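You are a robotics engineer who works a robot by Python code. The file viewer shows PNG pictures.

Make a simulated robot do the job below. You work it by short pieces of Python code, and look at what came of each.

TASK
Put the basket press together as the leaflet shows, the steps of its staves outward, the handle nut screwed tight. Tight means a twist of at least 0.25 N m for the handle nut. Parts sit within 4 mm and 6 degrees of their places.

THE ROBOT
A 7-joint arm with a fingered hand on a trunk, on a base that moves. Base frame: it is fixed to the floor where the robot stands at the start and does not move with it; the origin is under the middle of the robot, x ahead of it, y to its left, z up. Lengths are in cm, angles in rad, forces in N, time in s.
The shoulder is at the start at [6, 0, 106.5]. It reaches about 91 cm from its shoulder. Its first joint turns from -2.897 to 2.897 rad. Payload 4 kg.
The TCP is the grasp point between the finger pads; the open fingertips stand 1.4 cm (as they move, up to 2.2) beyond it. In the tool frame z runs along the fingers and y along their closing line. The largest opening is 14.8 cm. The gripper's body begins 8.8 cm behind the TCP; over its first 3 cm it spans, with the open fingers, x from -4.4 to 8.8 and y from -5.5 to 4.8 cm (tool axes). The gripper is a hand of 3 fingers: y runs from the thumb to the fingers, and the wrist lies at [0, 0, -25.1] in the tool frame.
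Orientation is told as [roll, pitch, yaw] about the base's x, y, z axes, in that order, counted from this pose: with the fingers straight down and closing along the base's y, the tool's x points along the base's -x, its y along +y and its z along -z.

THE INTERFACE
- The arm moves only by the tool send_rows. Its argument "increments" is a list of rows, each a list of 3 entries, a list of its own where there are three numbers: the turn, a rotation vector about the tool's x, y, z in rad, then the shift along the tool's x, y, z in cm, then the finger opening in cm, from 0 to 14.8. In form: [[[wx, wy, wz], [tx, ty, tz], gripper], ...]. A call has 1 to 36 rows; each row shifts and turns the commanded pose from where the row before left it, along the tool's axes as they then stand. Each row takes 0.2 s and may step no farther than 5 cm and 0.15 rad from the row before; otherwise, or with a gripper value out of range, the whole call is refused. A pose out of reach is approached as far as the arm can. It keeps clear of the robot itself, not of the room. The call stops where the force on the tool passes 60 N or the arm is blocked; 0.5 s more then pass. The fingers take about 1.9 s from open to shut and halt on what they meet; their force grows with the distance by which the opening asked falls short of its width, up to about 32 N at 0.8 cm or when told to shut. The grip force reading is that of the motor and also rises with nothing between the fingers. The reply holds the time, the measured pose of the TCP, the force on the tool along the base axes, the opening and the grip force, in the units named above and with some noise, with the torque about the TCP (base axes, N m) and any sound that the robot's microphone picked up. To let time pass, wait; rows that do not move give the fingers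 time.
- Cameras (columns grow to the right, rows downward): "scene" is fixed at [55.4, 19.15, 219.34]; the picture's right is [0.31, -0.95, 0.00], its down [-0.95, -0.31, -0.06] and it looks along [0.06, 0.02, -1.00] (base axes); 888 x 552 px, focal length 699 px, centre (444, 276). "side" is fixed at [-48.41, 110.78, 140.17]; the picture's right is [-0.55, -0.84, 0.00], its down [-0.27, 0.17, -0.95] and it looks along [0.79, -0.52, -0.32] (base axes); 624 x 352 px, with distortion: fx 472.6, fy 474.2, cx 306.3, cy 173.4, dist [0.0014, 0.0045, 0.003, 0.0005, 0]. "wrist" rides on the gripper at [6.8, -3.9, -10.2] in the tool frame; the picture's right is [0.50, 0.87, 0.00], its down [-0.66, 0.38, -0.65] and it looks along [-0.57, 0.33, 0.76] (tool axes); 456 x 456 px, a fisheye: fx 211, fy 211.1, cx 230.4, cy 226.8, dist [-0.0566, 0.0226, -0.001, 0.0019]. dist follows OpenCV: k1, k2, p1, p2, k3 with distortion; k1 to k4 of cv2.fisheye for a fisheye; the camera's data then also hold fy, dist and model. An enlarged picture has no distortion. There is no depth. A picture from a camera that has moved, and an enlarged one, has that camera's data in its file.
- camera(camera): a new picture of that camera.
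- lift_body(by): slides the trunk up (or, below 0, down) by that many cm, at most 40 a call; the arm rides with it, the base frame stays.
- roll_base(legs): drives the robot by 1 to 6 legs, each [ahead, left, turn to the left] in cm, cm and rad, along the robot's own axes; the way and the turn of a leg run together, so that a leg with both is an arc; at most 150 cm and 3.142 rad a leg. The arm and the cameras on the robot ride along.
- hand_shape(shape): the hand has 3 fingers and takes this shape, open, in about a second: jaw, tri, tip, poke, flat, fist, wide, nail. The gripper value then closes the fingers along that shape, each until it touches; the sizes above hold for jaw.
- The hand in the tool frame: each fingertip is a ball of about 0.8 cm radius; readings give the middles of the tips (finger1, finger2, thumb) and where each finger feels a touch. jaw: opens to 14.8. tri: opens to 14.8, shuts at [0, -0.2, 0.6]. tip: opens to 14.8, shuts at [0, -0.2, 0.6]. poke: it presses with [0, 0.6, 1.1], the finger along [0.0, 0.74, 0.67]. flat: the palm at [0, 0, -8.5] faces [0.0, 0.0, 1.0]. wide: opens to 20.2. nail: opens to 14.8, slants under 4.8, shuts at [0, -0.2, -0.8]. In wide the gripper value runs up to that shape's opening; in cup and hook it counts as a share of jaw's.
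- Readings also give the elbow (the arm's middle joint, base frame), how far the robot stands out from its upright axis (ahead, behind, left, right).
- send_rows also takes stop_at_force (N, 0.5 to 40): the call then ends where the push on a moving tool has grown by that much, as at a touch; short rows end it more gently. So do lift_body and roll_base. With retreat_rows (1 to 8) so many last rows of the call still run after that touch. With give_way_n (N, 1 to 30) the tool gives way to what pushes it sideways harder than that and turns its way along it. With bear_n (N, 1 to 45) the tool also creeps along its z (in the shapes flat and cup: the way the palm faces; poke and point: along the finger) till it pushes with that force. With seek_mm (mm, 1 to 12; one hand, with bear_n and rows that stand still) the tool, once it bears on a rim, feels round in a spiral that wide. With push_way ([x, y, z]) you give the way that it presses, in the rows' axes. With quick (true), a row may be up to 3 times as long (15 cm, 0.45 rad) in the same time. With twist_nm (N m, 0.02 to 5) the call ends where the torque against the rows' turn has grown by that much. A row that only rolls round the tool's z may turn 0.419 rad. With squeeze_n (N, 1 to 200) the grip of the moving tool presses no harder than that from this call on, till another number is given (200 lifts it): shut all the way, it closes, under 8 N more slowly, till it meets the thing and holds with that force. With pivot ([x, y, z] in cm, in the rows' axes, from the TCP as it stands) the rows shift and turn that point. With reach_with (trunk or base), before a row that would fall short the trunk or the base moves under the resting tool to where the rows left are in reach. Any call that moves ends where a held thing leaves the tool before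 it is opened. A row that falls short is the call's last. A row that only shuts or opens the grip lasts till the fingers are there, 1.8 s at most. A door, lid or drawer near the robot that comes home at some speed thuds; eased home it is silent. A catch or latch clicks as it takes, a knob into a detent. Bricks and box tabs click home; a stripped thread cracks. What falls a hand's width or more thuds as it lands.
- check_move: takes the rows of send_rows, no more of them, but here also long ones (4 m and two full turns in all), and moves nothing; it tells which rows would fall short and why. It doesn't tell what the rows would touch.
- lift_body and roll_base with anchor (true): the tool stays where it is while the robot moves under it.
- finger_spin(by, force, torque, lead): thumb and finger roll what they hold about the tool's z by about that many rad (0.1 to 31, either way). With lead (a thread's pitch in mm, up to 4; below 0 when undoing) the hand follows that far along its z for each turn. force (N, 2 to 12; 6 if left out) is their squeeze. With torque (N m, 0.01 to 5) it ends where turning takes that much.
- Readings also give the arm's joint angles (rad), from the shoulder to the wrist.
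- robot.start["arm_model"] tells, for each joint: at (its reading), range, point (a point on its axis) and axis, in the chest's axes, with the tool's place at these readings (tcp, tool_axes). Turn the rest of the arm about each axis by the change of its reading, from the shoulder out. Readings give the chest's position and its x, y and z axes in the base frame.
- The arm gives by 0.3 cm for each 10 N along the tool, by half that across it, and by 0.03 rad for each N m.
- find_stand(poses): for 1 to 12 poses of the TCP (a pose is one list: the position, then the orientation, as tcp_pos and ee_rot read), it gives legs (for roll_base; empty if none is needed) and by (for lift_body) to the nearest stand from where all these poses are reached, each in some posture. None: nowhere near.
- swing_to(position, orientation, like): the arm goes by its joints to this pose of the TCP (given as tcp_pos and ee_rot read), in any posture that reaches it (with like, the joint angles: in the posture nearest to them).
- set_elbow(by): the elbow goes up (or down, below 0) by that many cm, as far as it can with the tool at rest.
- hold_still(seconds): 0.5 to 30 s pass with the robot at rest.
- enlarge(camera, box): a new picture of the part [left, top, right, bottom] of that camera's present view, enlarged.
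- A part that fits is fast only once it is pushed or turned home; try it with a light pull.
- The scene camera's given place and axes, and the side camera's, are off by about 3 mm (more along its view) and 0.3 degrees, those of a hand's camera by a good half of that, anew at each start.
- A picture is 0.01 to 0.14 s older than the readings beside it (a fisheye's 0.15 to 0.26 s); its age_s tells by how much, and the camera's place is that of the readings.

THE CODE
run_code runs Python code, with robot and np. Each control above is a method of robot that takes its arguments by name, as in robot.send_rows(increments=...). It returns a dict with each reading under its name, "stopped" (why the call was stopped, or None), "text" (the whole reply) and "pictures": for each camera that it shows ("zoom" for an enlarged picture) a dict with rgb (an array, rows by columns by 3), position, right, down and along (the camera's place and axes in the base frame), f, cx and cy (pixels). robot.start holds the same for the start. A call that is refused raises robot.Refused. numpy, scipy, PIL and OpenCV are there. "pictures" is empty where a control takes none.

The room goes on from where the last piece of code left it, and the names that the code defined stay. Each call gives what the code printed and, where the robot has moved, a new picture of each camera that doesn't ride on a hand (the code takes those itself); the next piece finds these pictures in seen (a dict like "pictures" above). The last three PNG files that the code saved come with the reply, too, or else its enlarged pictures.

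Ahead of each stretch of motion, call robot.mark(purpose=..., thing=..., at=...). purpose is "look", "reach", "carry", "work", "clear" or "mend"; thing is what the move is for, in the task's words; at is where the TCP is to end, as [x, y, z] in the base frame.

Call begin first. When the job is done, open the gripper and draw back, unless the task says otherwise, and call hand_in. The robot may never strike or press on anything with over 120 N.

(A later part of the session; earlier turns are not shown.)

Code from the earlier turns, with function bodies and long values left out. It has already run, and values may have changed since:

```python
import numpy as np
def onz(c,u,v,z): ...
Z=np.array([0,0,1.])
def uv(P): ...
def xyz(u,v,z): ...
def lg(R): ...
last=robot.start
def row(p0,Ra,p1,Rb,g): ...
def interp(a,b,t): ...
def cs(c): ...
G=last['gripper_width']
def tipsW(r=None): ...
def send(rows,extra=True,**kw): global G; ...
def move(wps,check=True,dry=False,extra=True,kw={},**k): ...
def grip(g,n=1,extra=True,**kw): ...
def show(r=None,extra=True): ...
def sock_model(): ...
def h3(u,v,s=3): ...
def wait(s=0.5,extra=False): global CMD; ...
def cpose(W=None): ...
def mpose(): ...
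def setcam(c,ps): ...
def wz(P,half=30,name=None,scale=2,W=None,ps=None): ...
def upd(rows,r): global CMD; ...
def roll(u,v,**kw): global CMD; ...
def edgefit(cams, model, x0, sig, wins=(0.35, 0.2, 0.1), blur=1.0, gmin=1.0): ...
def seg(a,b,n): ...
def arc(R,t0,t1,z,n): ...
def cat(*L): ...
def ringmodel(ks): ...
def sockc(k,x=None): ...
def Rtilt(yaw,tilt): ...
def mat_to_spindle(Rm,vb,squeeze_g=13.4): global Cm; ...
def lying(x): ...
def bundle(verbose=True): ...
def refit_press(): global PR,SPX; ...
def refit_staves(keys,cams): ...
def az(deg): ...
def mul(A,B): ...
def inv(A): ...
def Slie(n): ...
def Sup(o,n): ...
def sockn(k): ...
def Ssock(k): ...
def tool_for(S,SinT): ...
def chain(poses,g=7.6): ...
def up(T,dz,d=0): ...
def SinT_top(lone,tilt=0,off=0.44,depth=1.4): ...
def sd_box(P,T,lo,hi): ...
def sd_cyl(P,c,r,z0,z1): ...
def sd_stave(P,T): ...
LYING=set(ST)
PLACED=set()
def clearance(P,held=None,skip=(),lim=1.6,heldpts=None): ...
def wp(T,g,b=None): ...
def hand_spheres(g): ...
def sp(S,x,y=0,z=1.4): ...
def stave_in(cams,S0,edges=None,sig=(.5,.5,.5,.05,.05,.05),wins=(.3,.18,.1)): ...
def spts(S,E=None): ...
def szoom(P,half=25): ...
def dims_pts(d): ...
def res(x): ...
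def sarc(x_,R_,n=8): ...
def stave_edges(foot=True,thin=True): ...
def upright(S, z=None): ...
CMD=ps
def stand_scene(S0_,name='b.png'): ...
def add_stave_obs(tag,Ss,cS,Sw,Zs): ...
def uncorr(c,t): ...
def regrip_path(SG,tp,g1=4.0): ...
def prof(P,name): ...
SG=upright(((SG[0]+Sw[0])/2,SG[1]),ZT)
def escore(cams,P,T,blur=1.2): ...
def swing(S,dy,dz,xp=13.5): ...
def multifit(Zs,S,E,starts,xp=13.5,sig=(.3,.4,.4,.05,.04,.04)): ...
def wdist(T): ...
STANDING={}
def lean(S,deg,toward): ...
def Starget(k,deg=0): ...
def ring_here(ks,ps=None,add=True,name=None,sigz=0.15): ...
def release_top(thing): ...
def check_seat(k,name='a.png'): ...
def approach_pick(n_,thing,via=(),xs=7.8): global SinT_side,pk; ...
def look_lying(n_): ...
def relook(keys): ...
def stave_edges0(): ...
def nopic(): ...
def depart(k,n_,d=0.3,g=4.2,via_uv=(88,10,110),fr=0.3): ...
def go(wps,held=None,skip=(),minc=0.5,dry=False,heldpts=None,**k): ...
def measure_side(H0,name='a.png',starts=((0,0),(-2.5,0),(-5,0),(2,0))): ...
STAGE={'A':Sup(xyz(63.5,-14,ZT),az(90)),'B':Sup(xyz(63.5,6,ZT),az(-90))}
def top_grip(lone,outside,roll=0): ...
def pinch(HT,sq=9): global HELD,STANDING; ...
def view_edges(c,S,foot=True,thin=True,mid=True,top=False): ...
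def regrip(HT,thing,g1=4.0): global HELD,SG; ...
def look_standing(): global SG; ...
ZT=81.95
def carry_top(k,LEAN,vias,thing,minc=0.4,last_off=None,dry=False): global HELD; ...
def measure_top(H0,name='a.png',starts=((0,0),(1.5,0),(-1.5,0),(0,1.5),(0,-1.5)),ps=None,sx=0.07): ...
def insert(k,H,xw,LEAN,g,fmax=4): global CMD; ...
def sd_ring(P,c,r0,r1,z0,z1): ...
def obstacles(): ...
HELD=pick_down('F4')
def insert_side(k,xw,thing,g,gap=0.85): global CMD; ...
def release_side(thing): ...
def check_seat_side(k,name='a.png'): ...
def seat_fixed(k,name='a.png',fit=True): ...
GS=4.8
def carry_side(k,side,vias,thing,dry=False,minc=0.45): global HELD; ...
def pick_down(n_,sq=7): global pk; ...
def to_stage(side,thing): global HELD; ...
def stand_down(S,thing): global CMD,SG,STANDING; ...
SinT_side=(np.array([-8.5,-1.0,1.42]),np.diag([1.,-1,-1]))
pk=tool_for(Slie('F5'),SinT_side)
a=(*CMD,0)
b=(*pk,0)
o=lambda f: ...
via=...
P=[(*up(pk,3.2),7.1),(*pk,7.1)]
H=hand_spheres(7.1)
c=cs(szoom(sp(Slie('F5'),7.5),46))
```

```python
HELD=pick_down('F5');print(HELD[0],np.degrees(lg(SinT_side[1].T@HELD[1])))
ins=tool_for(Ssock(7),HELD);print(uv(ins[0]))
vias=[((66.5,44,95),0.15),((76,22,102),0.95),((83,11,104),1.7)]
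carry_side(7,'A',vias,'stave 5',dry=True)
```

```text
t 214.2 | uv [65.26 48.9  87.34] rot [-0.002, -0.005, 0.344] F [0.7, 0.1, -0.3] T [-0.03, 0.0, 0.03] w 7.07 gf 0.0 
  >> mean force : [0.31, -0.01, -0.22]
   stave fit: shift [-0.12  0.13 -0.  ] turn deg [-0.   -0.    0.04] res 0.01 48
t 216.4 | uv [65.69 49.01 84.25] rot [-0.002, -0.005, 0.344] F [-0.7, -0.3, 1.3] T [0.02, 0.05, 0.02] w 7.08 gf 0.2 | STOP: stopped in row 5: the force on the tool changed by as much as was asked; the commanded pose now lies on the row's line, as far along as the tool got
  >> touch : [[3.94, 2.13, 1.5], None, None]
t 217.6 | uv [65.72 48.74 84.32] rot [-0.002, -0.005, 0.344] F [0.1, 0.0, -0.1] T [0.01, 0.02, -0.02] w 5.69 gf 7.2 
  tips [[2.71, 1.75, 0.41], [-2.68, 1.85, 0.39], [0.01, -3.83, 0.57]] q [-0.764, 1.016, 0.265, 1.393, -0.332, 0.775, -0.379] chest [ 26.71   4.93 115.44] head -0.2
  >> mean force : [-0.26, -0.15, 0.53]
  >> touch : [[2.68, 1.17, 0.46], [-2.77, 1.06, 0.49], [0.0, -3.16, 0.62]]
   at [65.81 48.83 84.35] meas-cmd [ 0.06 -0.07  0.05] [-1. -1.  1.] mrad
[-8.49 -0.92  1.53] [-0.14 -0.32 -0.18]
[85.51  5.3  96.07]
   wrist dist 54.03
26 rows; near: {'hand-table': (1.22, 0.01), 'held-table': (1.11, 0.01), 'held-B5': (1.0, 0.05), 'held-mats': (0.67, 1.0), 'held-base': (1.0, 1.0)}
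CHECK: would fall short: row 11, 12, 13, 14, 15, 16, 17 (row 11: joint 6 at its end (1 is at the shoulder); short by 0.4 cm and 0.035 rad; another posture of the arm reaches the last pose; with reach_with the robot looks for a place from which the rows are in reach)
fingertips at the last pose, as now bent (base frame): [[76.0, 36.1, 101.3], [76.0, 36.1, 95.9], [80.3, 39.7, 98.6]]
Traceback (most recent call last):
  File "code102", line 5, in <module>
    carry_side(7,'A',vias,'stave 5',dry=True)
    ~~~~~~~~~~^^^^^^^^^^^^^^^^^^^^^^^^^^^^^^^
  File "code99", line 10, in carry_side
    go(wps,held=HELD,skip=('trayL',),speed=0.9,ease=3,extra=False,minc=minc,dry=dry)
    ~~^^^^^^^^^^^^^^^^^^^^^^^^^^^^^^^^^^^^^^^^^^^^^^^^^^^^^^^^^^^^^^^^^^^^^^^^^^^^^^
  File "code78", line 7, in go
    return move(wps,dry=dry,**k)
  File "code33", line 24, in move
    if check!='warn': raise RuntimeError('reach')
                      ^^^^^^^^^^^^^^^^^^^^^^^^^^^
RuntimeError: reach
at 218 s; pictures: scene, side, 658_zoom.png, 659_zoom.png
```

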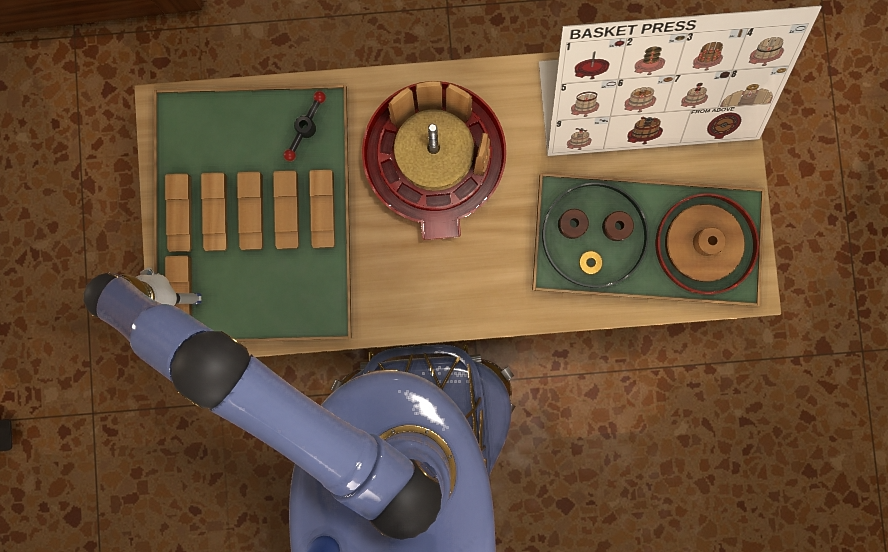

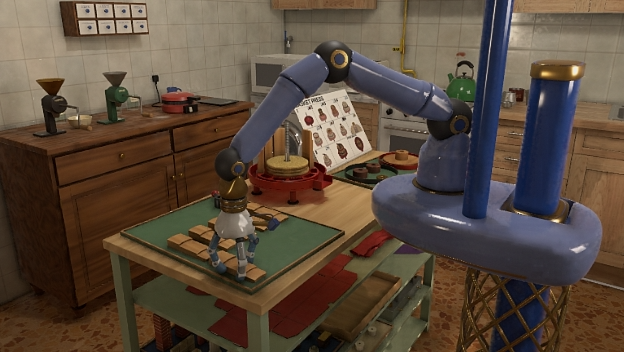

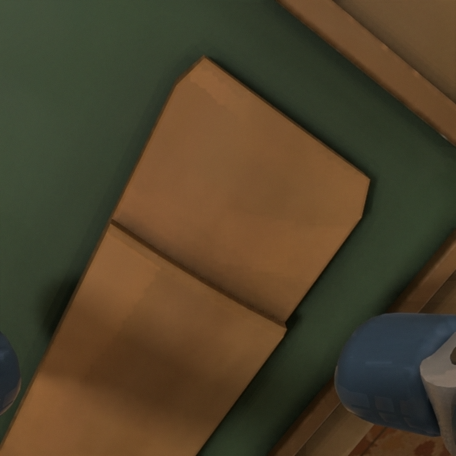

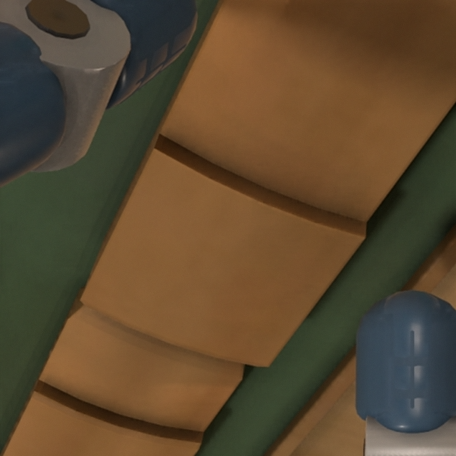

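```python
def carry_side2(k,vias,thing,dry=False,minc=0.45,ori=None,hov=6,out=0.8):
    global HELD
    ins=tool_for(Ssock(k),HELD);robot.mark(purpose='carry',thing=thing,at=up(ins,0.9)[0].tolist())
    a=(*CMD,0);b=(*ins,0)
    ori=ori or (lambda f:interp(a,b,f)[1])
    wps=[wp(up(CMD,4),GS)]+[(xyz(*q),ori(f),GS) for q,f in vias]+[wp(up(ins,hov,out*sockn(k)),GS),wp(up(ins,2.8),GS)]
    go(wps,held=HELD,skip=('trayL',),speed=0.9,ease=3,extra=False,minc=minc,dry=dry)
    if dry: return
    if last['stopped']: raise RuntimeError('stopped')
    wait(0.6);S,HELD=measure_side(HELD);return S
for vias in ([((66.5,43,94),0.08),((75,18,102),0.6),((82,9,104),0.92)],[((66.5,42,94),0.05),((74,16,102),0.5),((82,8,104),0.9)]):
    try: carry_side2(7,vias,'stave 5',dry=True)
    except RuntimeError as e: print(e)
```

```text
24 rows; near: {'hand-table': (1.23, 0.01), 'held-table': (1.11, 0.01), 'held-B5': (1.0, 0.05), 'held-mats': (0.67, 1.0), 'held-base': (1.0, 1.0)}
ok 24 rows
25 rows; near: {'hand-table': (1.23, 0.01), 'held-table': (1.11, 0.01), 'held-B5': (1.0, 0.05), 'held-mats': (0.67, 1.0), 'held-base': (1.0, 1.0)}
ok 25 rows
at 218 s; pictures: scene, side
```

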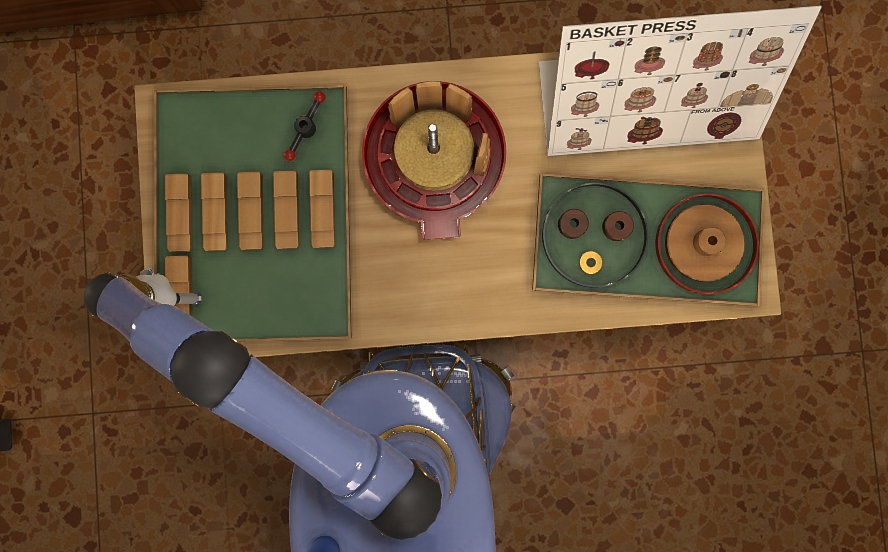

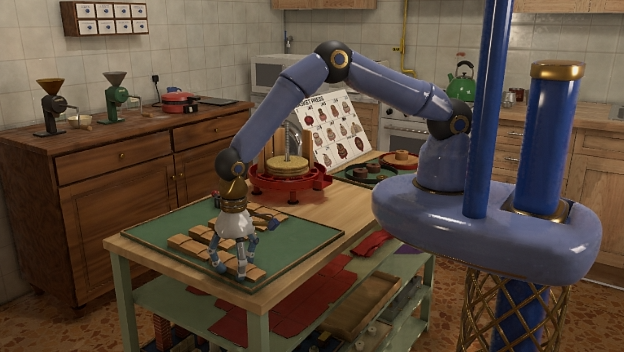

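```python
S=carry_side2(7,[((66.5,43,94),0.08),((75,18,102),0.6),((82,9,104),0.92)],'stave 5')
xw=ring_here([6,7,8],add=False,name='b.png')
```

```text
24 rows; near: {'hand-table': (1.23, 0.01), 'held-table': (1.11, 0.01), 'held-B5': (1.0, 0.05), 'held-mats': (0.67, 1.0), 'held-base': (1.0, 1.0)}
t 222.8 | uv [85.52  5.5  98.62] rot [1.151, 1.561, -2.844] F [0.6, -0.5, -1.3] T [-0.04, 0.02, 0.01] w 5.69 gf 6.7 
  >> touch : [[2.79, 1.05, 0.45], [-2.68, 1.09, 0.46], [0.05, -3.28, 0.63]]
   at [85.48  5.51 98.55] meas-cmd [-0.03  0.2  -0.32] [-3.  5. -2.] mrad
t 223.4 | uv [85.51  5.5  98.66] rot [0.999, 1.559, -2.993] F [0.3, 0.2, -1.1] T [-0.01, 0.02, 0.0] w 5.69 gf 6.8 
  >> mean force : [-0.36, 0.09, -0.67]
  >> touch : [[2.79, 1.06, 0.53], [-2.74, 1.13, 0.5], [0.04, -3.3, 0.56]]
   scores [(np.float64(14.1), -5, 0), (np.float64(13.6), 2, 0), (np.float64(13.6), -2.5, 0), (np.float64(13.6), 0, 0)]
   in hand [-8.6  -0.99  1.59] [ 0.35 -0.33  0.41] foot [86.83  4.36 89.96] axis [0.016, 0.004, 1.0] n az 109.1
   ring [89.31 -3.65 89.23] 23.0 0.019 115 vs [89.41 -3.46 89.37]
at 223 s; pictures: scene, side, a.png, b.png
```

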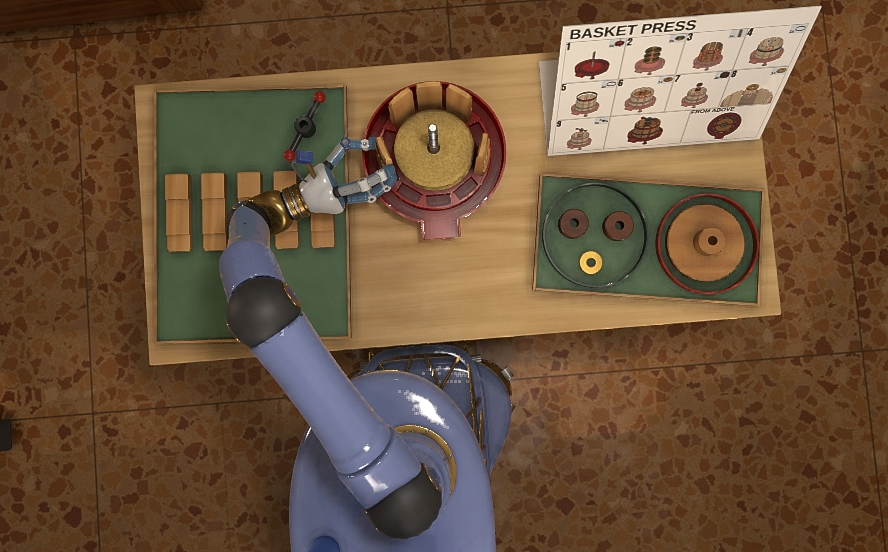

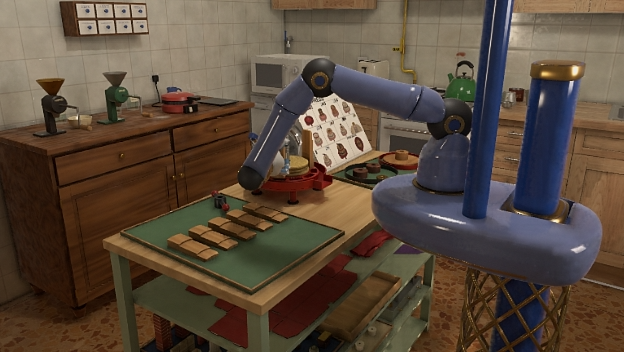

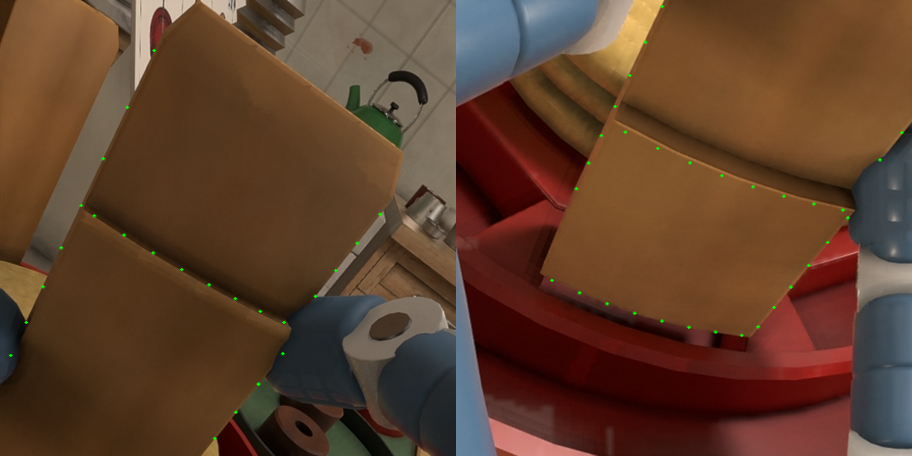

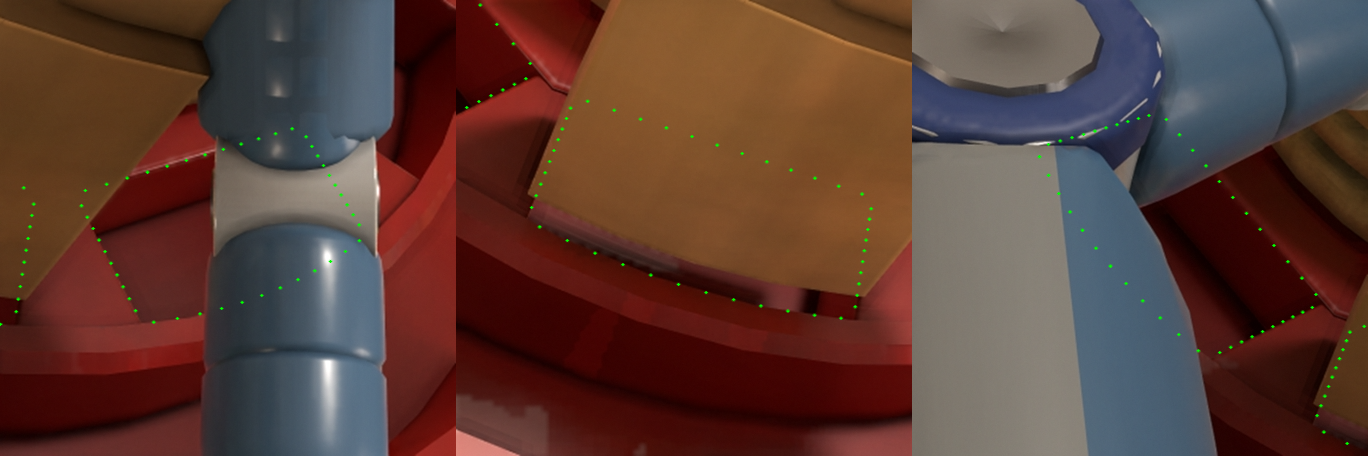

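```python
xw=ring_here([6,7,8],add=False,sigz=0.03)
ok=insert_side(7,xw,'stave 5',GS)
if ok:
    release_side('stave 5');PLACED.add(7);wait(0.5);seat_fixed(7)
```

```text
ring [89.32 -3.57 89.37] 23.21 0.027 119 vs [89.41 -3.46 89.37]
   socket shift [-0.11 -0.12  0.  ]
4 rows; near: {'hand-pan': (0.85, 1.0), 'hand-mats': (1.52, 1.0)}
t 224.6 | uv [85.19  5.06 97.17] rot [-0.99, 1.559, 1.294] F [0.1, 0.7, -1.0] T [0.0, 0.02, -0.04] w 5.69 gf 7.0 
  >> touch : [[2.82, 1.15, 0.51], [-2.7, 1.09, 0.53], [0.02, -3.31, 0.54]]
   at [85.23  5.13 97.16] meas-cmd [-0.01 -0.07  0.14] [ 1. -2.  2.] mrad
   foot z 88.56 socket top 89.37
t 226.1 | uv [85.19  5.07 97.15] rot [-0.976, 1.558, 1.307] F [-0.3, -0.2, -0.1] T [0.01, 0.0, -0.01] w 7.28 gf 0.0 
  >> mean force : [-0.02, -0.19, -0.27]
   at [85.24  5.14 97.14] meas-cmd [ 0.   -0.03  0.05] [ 2. -1.  0.] mrad
t 226.6 | uv [85.19  5.07 97.15] rot [-0.975, 1.559, 1.309] F [-0.4, -0.1, -0.7] T [-0.01, 0.0, -0.02] w 7.29 gf 0.1 
  >> mean force : [-0.23, 0.29, -0.21]
at 227 s; pictures: scene, side, a.png
```

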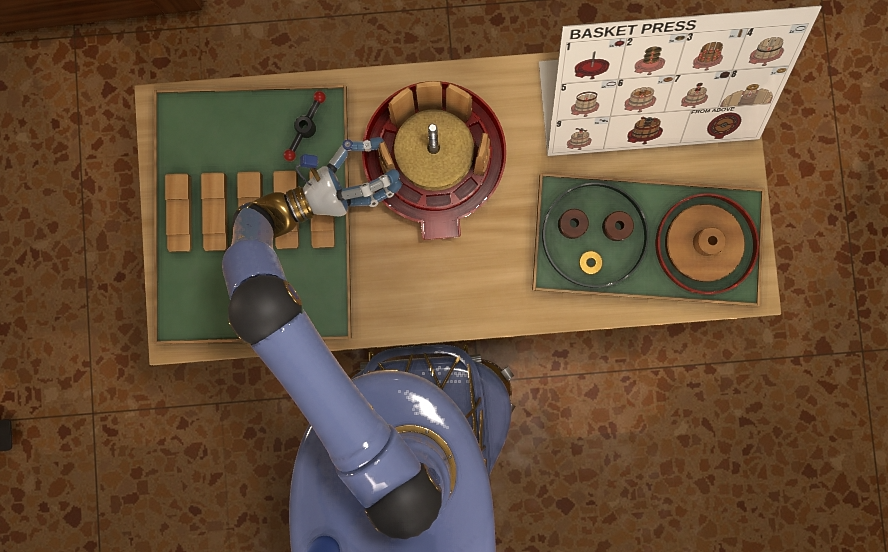

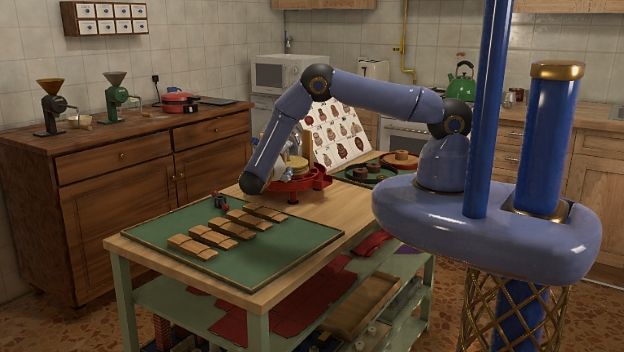

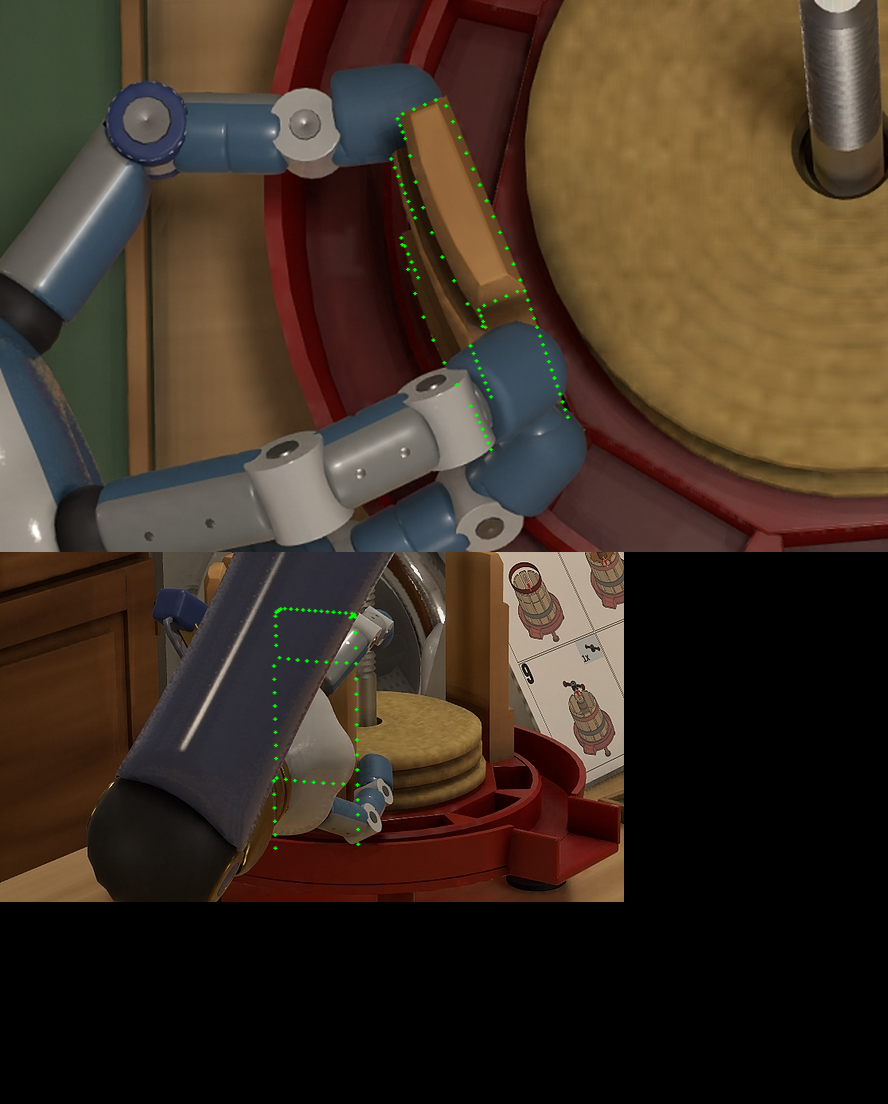

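```python
check_seat_side(7,name=None)
relook(['B1','B2'])
SinT_side=(np.array([-8.5,-1.0,1.42]),np.diag([1.,-1,-1]));pk=tool_for(Slie('B1'),SinT_side)
a=(*CMD,0);b=(*pk,0);o=lambda f:interp(a,b,f)[1]
via=[(CMD[0]+1.2*sockn(7)+0.3*Z,CMD[1],8.0,0.4),(CMD[0]+3.5*sockn(7)+1.2*Z,o(0.02),7.6),(xyz(81.5,14,98.5),o(0.45),7.1)]
P=go(via+[wp(up(pk,11),7.1),wp(up(pk,3.2),7.1)],speed=0.95,extra=False,minc=0.25,dry=True)
ins=tool_for(Ssock(5),SinT_side)
# reach test for the whole sequence
for vias in ([((76,16,96),0.2),((74,3,101),0.8)],):
    a=(*pk,0);b=(*ins,0)
    w=via+[wp(up(pk,11),7.1),wp(pk,7.1),wp(up(pk,4),GS)]+[(xyz(*q),interp(a,b,f)[1],GS) for q,f in vias]+[wp(up(ins,6,0.8*sockn(5)),GS),wp(up(ins,.8),GS)]
    Ps=[CMD]+[(q[0],q[1]) for q in w]
    rows=[row(p[0],p[1],q[0],q[1],7) for p,q in zip(Ps,Ps[1:])]
    print(robot.check_move(increments=rows)['text'],wdist(ins))
c=cs(szoom(sp(Slie('B1'),7.5),46))
for px in [(585,250),(590,350)]:
    print(px,[uv(onz(c,*px,z)).round(2) for z in (82.87,83.5,84)])
print(uv(pk[0]+hand_spheres(7.1)[14,:3]@pk[1].T))
```

```text
scores [(np.float64(13.7), 0, 0), (np.float64(13.6), -2, 0), (np.float64(13.5), 2, 0)]
   seat 7 foot (up,tang,rad) [-0.08 -0.06 -0.32] turn deg [-0.06 -2.07  0.14]
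B1 moved [0.07 0.04 0.  ] 0.23 0.003 31 not used
B2 moved [ 0.01 -0.    0.  ] -0.37 0.014 42 used
22 rows; near: {'hand-stave7': (0.35, 0.01), 'hand-pan': (0.69, 0.01), 'hand-B1': (1.42, 1.0)}
ok 22 rows
would fall short: row 8 (row 8: joint 4 at its end (1 is at the shoulder); short by 0.3 cm and 0.052 rad; another posture of the arm reaches the last pose; with reach_with the robot looks for a place from which the rows are in reach)
fingertips at the last pose, as now bent (base frame): [[77.1, 24.5, 100.5], [77.1, 24.5, 92.9], [74.5, 30.7, 96.7]] 30.96
(585, 250) [array([82.03, 14.7 , 82.87]), array([81.92, 14.62, 83.5 ]), array([81.83, 14.56, 84.  ])]
(590, 350) [array([78.73, 14.77, 82.87]), array([78.63, 14.68, 83.5 ]), array([78.56, 14.62, 84.  ])]
[80.12 15.69 83.84]
at 227 s; pictures: scene, side, 705_zoom.png, 706_zoom.png, 709_zoom.png
```

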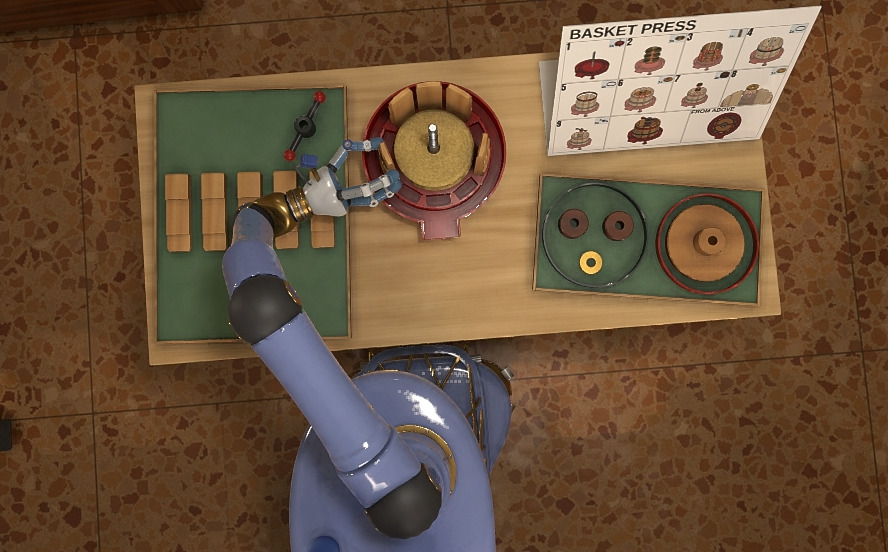

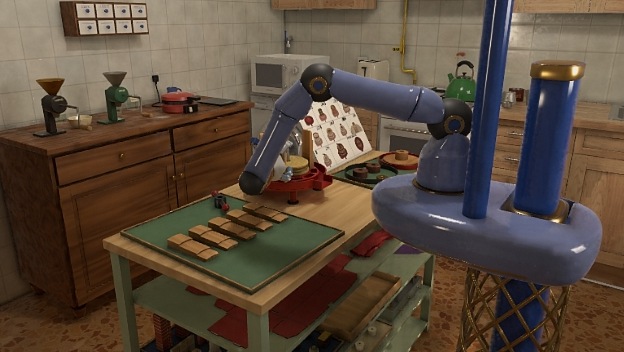

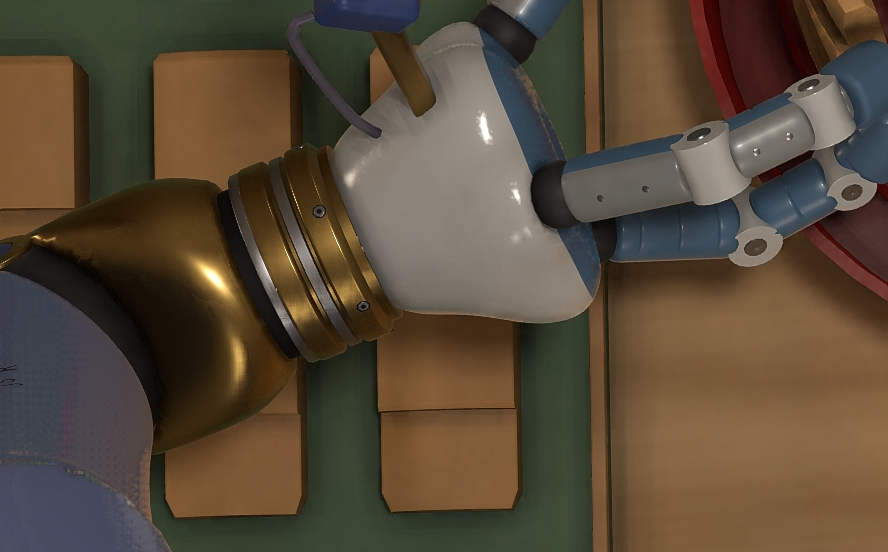

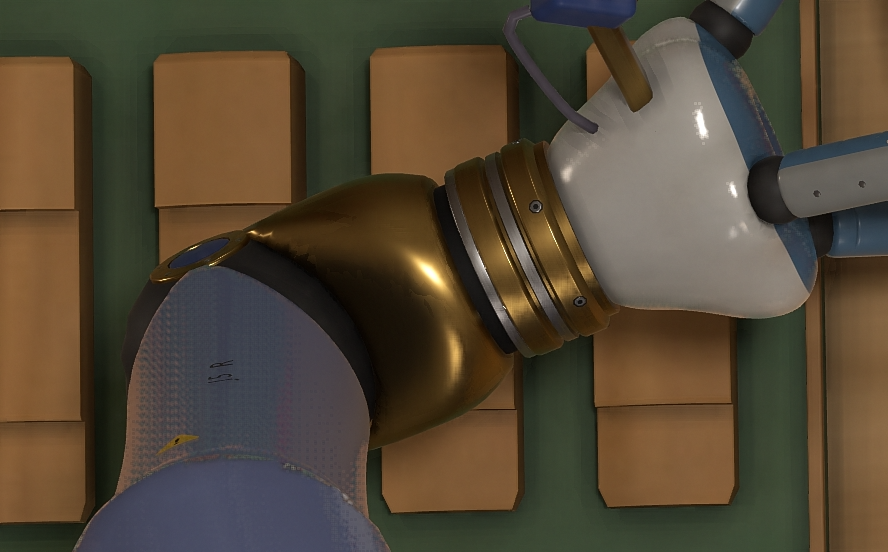

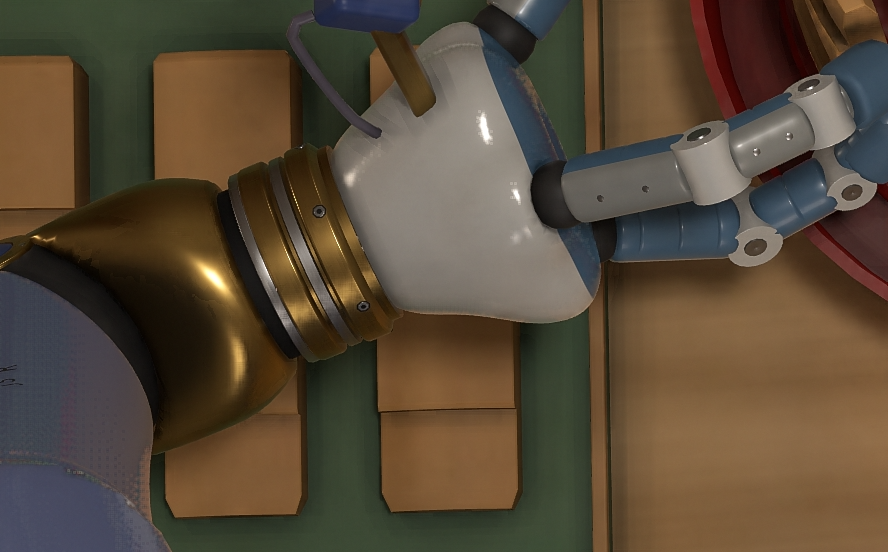

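```python
def approach_pick(n_,thing,via=(),xs=7.8,yo=-1.0,hi=11):
    global pk,SinT_side
    SinT_side=(np.array([-xs,yo,1.42]),np.diag([1.,-1,-1]));pk=tool_for(Slie(n_),SinT_side)
    robot.mark(purpose='reach',thing=thing,at=pk[0].tolist())
    go(list(via)+[wp(up(pk,hi),7.1),wp(up(pk,3.2),7.1)],speed=0.95,extra=False,minc=0.25)
for vias in ([((79,17,96),0.35),((77.5,8,101),0.95)],):
    a=(*pk,0);b=(*ins,0)
    w=via+[wp(up(pk,11),7.1),wp(pk,7.1),wp(up(pk,4),GS)]+[(xyz(*q),interp(a,b,f)[1],GS) for q,f in vias]+[wp(up(ins,5,0.8*sockn(5)),GS),wp(up(ins,.8),GS)]
    Ps=[CMD]+[(q[0],q[1]) for q in w]
    rows=[row(p[0],p[1],q[0],q[1],7) for p,q in zip(Ps,Ps[1:])]
    t=robot.check_move(increments=rows)['text'];print(t,[wdist(p) for p in Ps])
if t.startswith('every'):
    approach_pick('B1','stave 6',via=via,xs=8.5,yo=-1.1,hi=10)
```

```text
would fall short: row 8, 9 (row 8: joint 2, 4 at its end (1 is at the shoulder); short by 1.7 cm and 0.297 rad; another posture of the arm reaches the last pose; with reach_with the robot looks for a place from which the rows are in reach)
fingertips at the last pose, as now bent (base frame): [[77.2, 24.5, 100.5], [77.2, 24.5, 92.9], [74.5, 30.7, 96.7]] [53.85, 53.96, 54.64, 60.47, 50.28, 50.39, 50.07, 39.47, 24.41, 27.49, 30.47]
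at 227 s; pictures: scene, side
```

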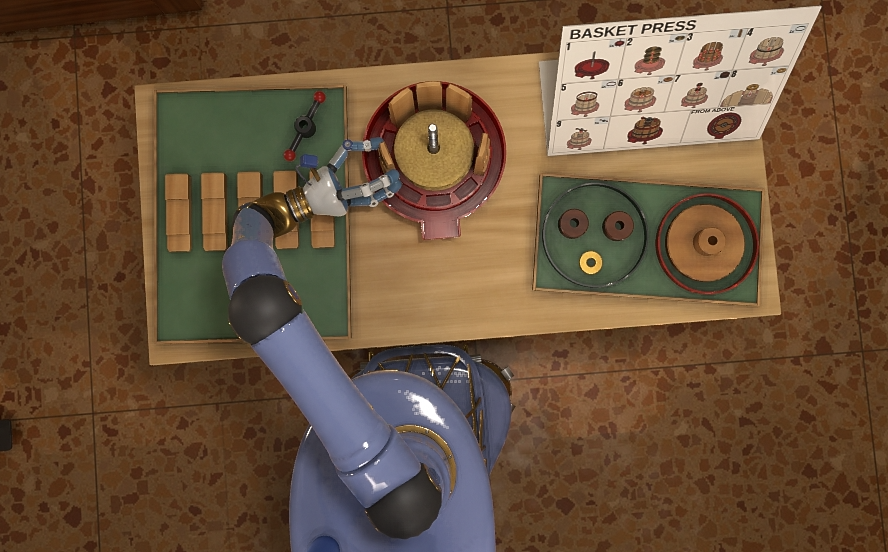

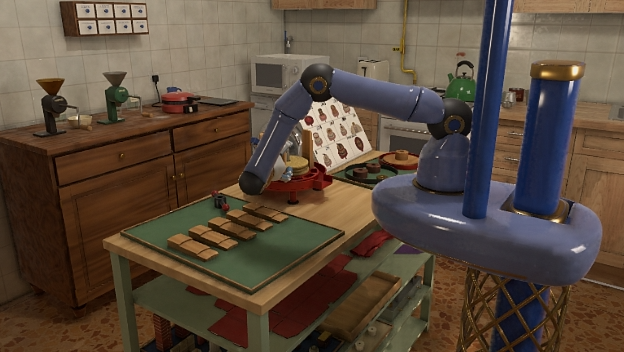

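```python
def seqcheck(w,start=None):
    Ps=[start or CMD]+[(q[0],q[1]) for q in w]
    rows=[row(p[0],p[1],q[0],q[1],7) for p,q in zip(Ps,Ps[1:])]
    t=robot.check_move(increments=rows)['text'];print(t.split('\n')[0],[wdist(p) for p in Ps]);return t.startswith('every')
def ori2(a,m,b): return lambda f: interp(a,m,f)[1] if f<=1 else interp(m,b,f-1)[1]
mB=(*tool_for(STAGE['B'],SinT_side),0);a=(*pk,0);b=(*ins,0)
print(np.degrees(np.linalg.norm(lg(pk[1].T@ins[1]))))
for fm in (0,0.25,0.5):
  m=interp(mB,b,fm);oo=ori2(a,m,b)
  for vias in ([((77,15,95),0.15),((73,4,101),0.75),((76,-2,101),1.3)],):
    w=via+[wp(up(pk,10),7.1),wp(pk,7.1),wp(up(pk,4),GS)]+[(xyz(*q),oo(f),GS) for q,f in vias]+[wp(up(ins,4.2,0.5*sockn(5)),GS),wp(up(ins,.8),GS)]
    seqcheck(w)
```

```text
177.52958484906512
every row is in reach [53.85, 53.96, 54.64, 60.47, 50.19, 50.39, 50.07, 48.66, 52.32, 45.7, 28.14, 30.47]
every row is in reach [53.85, 53.96, 54.64, 60.47, 50.19, 50.39, 50.07, 47.54, 46.33, 39.35, 28.14, 30.47]
every row is in reach [53.85, 53.96, 54.64, 60.47, 50.19, 50.39, 50.07, 46.23, 39.48, 33.14, 28.14, 30.47]
at 227 s; pictures: scene, side
```

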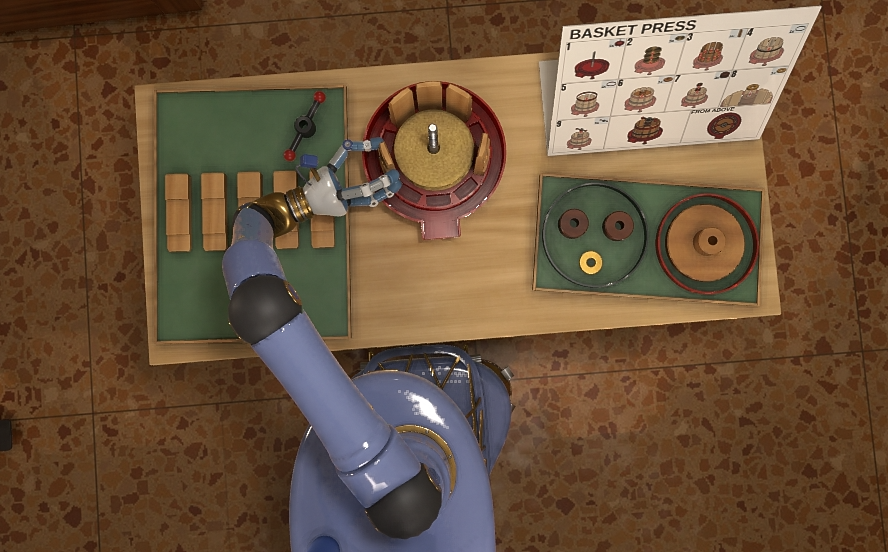

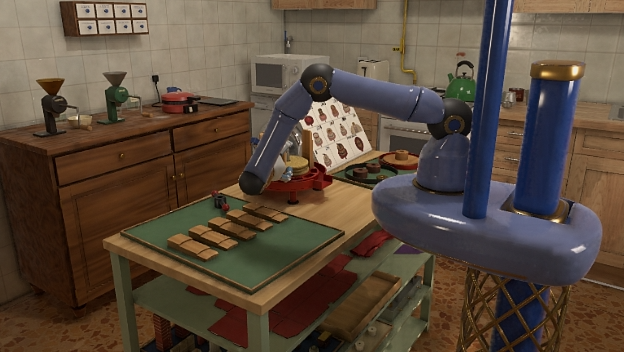

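```python
approach_pick('B1','stave 6',via=via,xs=8.5,yo=-1.1,hi=10)
if not last['stopped']:
    HELD=pick_down('B1');print(HELD[0],np.degrees(lg(SinT_side[1].T@HELD[1])))
    ins=tool_for(Ssock(5),HELD);a=(*CMD,0);b=(*ins,0);oo=ori2(a,interp(mB,b,0.55),b)
    vias=[((77,15,95),0.15),((73.5,4,101),0.75),((77,-2,101),1.35)]
    carry_side2(5,vias,'stave 6',dry=True,ori=oo,hov=4.3,out=0.4)
```

```text
22 rows; near: {'hand-stave7': (0.35, 0.01), 'hand-pan': (0.69, 0.01), 'hand-B1': (1.47, 1.0)}
t 231.6 | uv [80.36 20.29 87.34] rot [0.001, 0.0, 0.345] F [-0.7, -0.2, 0.6] T [-0.03, 0.06, 0.03] w 7.1 gf 0.0 
   at [80.46 20.29 87.4 ] meas-cmd [ 0.11  0.   -0.09] [ 1. -1.  4.] mrad
t 232.1 | uv [80.37 20.3  87.36] rot [0.001, 0.0, 0.345] F [-0.2, 0.3, 0.7] T [-0.01, 0.05, 0.03] w 7.1 gf 0.1 
  >> mean force : [-0.18, -0.09, 0.25]
   stave fit: shift [-0.18  0.04 -0.  ] turn deg [-0.   -0.   -0.03] res 0.013 51
t 234.3 | uv [80.62 20.09 84.24] rot [0.001, 0.0, 0.345] F [-0.2, 0.1, 0.6] T [0.03, 0.0, 0.02] w 7.1 gf 0.1 | STOP: stopped in row 5: the force on the tool changed by as much as was asked; the commanded pose now lies on the row's line, as far along as the tool got
  >> touch : [[3.64, 2.26, 1.5], None, None]
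t 235.5 | uv [80.65 20.11 84.24] rot [0.001, 0.0, 0.345] F [-0.1, -0.5, 0.9] T [-0.03, 0.02, -0.03] w 5.7 gf 6.8 
  tips [[2.69, 1.78, 0.47], [-2.74, 1.76, 0.5], [0.01, -3.8, 0.57]] q [-0.124, 0.915, 0.265, 1.628, -0.353, 0.648, -0.955] chest [ 26.71   4.92 115.47] head -0.2
  >> mean force : [-0.09, 0.07, 0.17]
  >> touch : [[2.75, 1.2, 0.51], [-2.79, 1.15, 0.47], [-0.03, -3.12, 0.58]]
   at [80.64 20.14 84.35] meas-cmd [0.02 0.01 0.  ] [-0. -0.  0.] mrad
[-8.3  -1.02  1.49] [ 0.02 -0.08 -0.21]
31 rows; near: {'hand-table': (1.28, 0.01), 'held-table': (1.15, 0.01), 'hand-B2': (0.65, 0.01), 'held-pan': (0.98, 0.35), 'held-mats': (0.67, 1.0), 'held-base': (1.0, 1.0)}
ok 31 rows
at 236 s; pictures: scene, side, 723_zoom.png, 724_zoom.png
```

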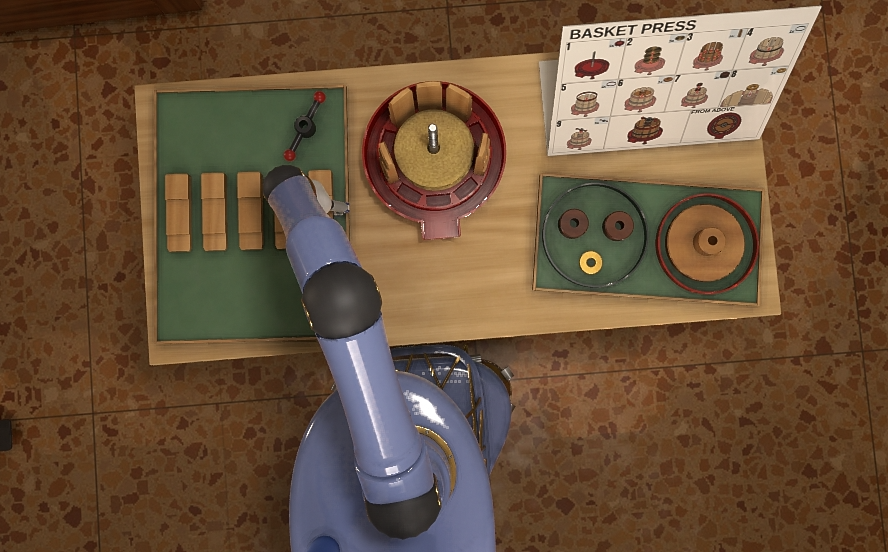

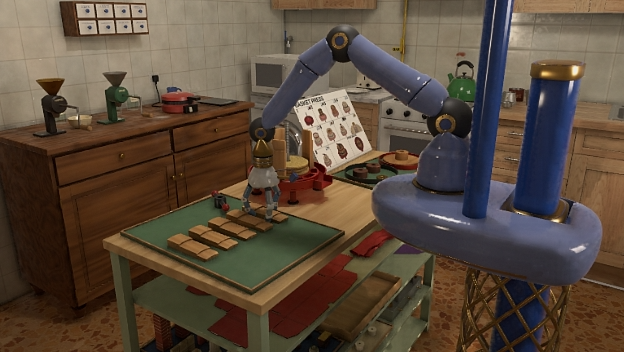

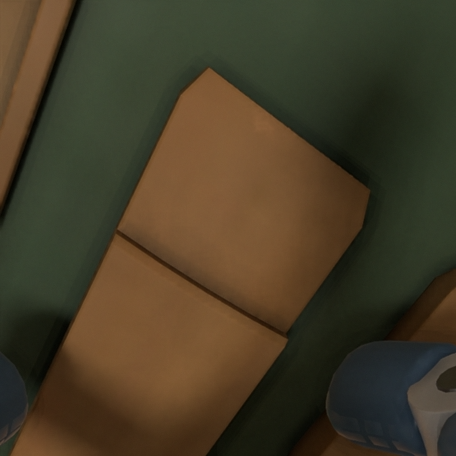

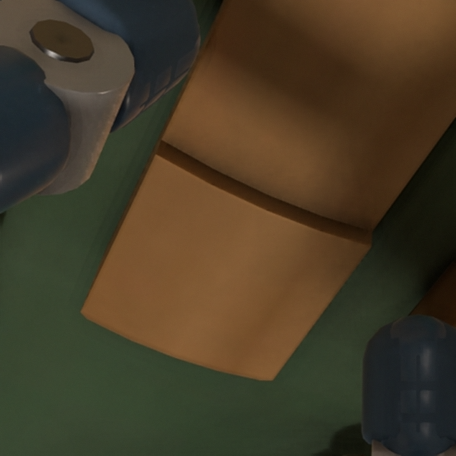

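```python
vias=[((76.5,16,96),0.13),((73.5,4,102),0.75),((77,-2,101.3),1.35)]
S=carry_side2(5,vias,'stave 6',ori=oo,hov=4.3,out=0.4)
xw=ring_here([4,5,6],add=False,name='b.png',sigz=0.05)
```

```text
31 rows; near: {'hand-table': (1.28, 0.01), 'held-table': (1.15, 0.01), 'hand-B2': (0.65, 0.01), 'held-mats': (0.67, 1.0), 'held-base': (1.0, 1.0)}
t 242.2 | uv [79.65 -4.42 98.6 ] rot [0.356, 1.567, -2.389] F [0.1, 0.1, -0.7] T [0.01, -0.01, 0.01] w 5.67 gf 7.4 
  >> touch : [[2.84, 0.98, 0.41], [-2.82, 1.07, 0.49], [0.0, -3.29, 0.59]]
   at [79.68 -4.44 98.54] meas-cmd [-0.19  0.12 -0.13] [ 2.  2. -6.] mrad
t 242.8 | uv [79.66 -4.42 98.63] rot [0.249, 1.568, -2.496] F [0.4, 0.3, -0.6] T [0.0, -0.01, -0.05] w 5.67 gf 6.9 
  >> mean force : [0.61, 0.32, -0.74]
  >> touch : [[2.81, 1.04, 0.47], [-2.84, 1.07, 0.52], [0.01, -3.24, 0.61]]
   scores [(np.float64(14.4), -2.5, 0), (np.float64(14.4), 0, 0), (np.float64(11.9), 2, 0), (np.float64(10.2), -5, 0)]
   in hand [-8.2  -1.    1.66] [ 0.49 -0.76  0.52] foot [81.31 -3.44 90.36] axis [-0.01, 0.01, 1.0] n az -179.2
   ring [89.55 -3.64 89.21] 23.01 0.012 123 vs [89.41 -3.46 89.37]
at 243 s; pictures: scene, side, a.png, b.png
```

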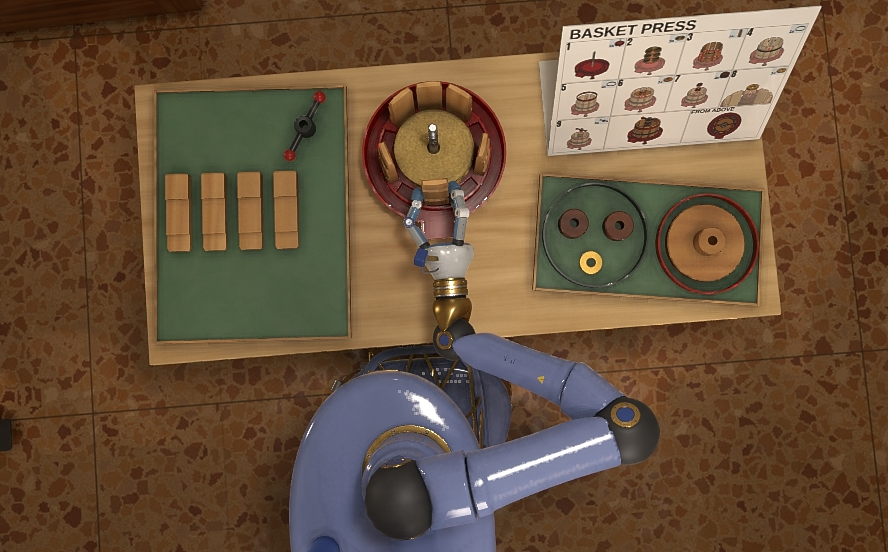

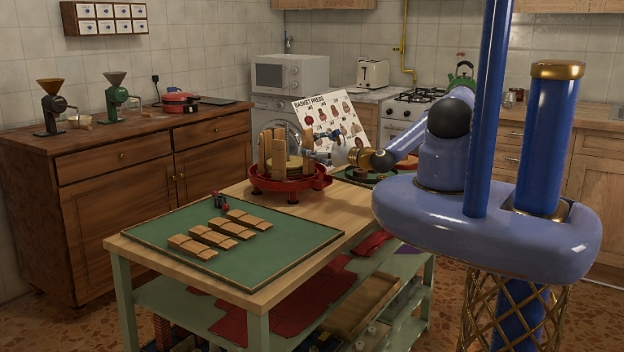

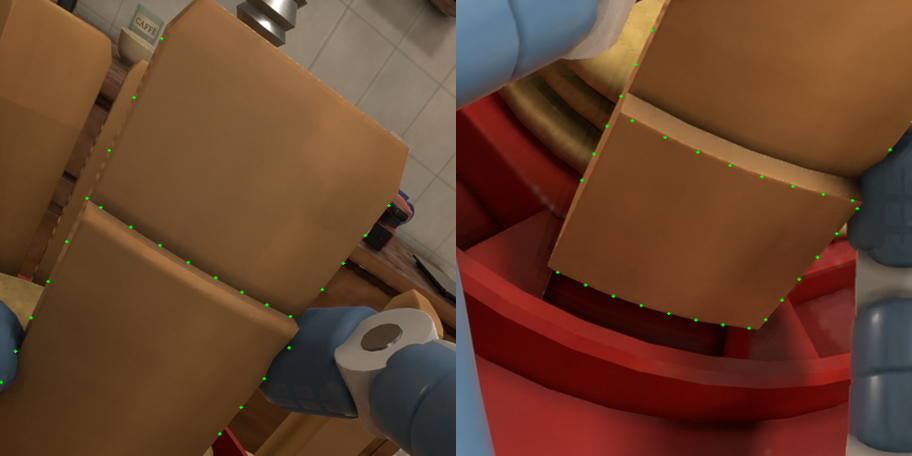

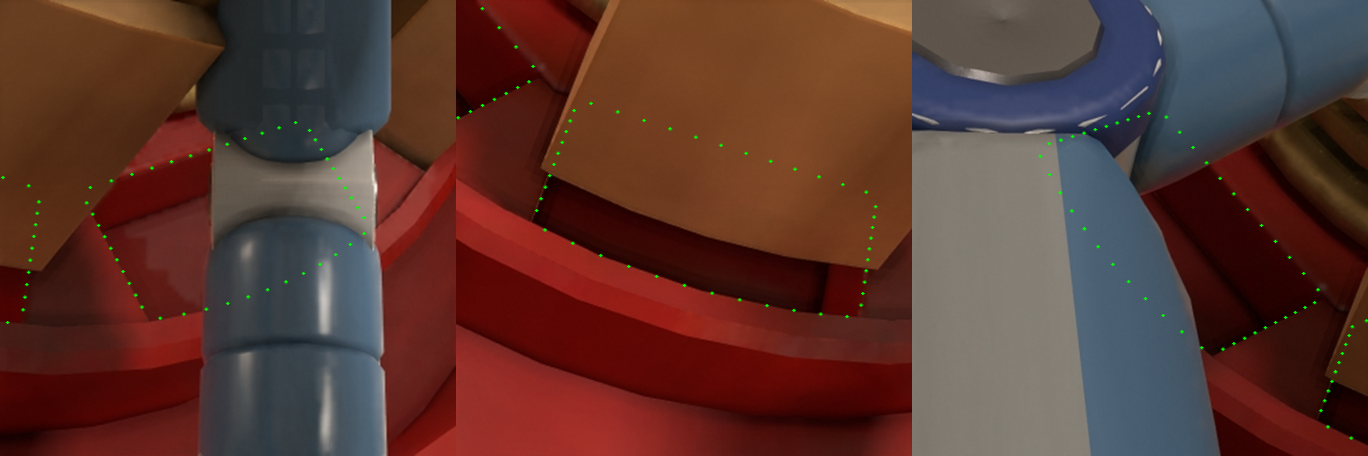

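```python
ok=insert_side(5,xw,'stave 6',GS,gap=0.85)
if ok:
    release_side('stave 6');PLACED.add(5);wait(0.5);seat_fixed(5);check_seat_side(5,name=None)
```

```text
socket shift [ 0.14 -0.17  0.  ]
5 rows; near: {'hand-spout': (0.34, 1.0), 'hand-pan': (0.57, 1.0), 'hand-mats': (1.35, 1.0)}
t 244.2 | uv [79.9  -4.82 96.75] rot [-0.074, 1.558, -2.819] F [-0.1, 0.3, -0.6] T [0.02, -0.01, 0.03] w 5.72 gf 7.1 
  >> touch : [[2.74, 1.03, 0.49], [-2.81, 0.98, 0.49], [-0.02, -3.47, 0.6]]
   at [79.92 -4.84 96.74] meas-cmd [-0.01 -0.04  0.1 ] [-8. -0.  2.] mrad
   foot z 88.51 socket top 89.37
t 245.8 | uv [79.91 -4.79 96.76] rot [-0.019, 1.558, -2.765] F [-0.5, 0.2, -0.3] T [0.01, -0.02, -0.01] w 7.26 gf 0.1 
  >> mean force : [0.0, -0.01, -0.3]
   at [79.9  -4.77 96.73] meas-cmd [-0.03  0.05  0.04] [-5. -0. -0.] mrad
t 246.3 | uv [79.91 -4.79 96.76] rot [-0.017, 1.558, -2.764] F [-0.7, -0.4, -0.2] T [-0.02, 0.03, 0.02] w 7.26 gf 0.1 
  >> mean force : [0.11, -0.25, -0.09]
   scores [(np.float64(14.8), -2, 0), (np.float64(14.8), 0, 0), (np.float64(12.6), 2, 0)]
   seat 5 foot (up,tang,rad) [-0.04 -0.1  -0.06] turn deg [-0.28 -0.43  0.05]
at 246 s; pictures: scene, side, a.png
```

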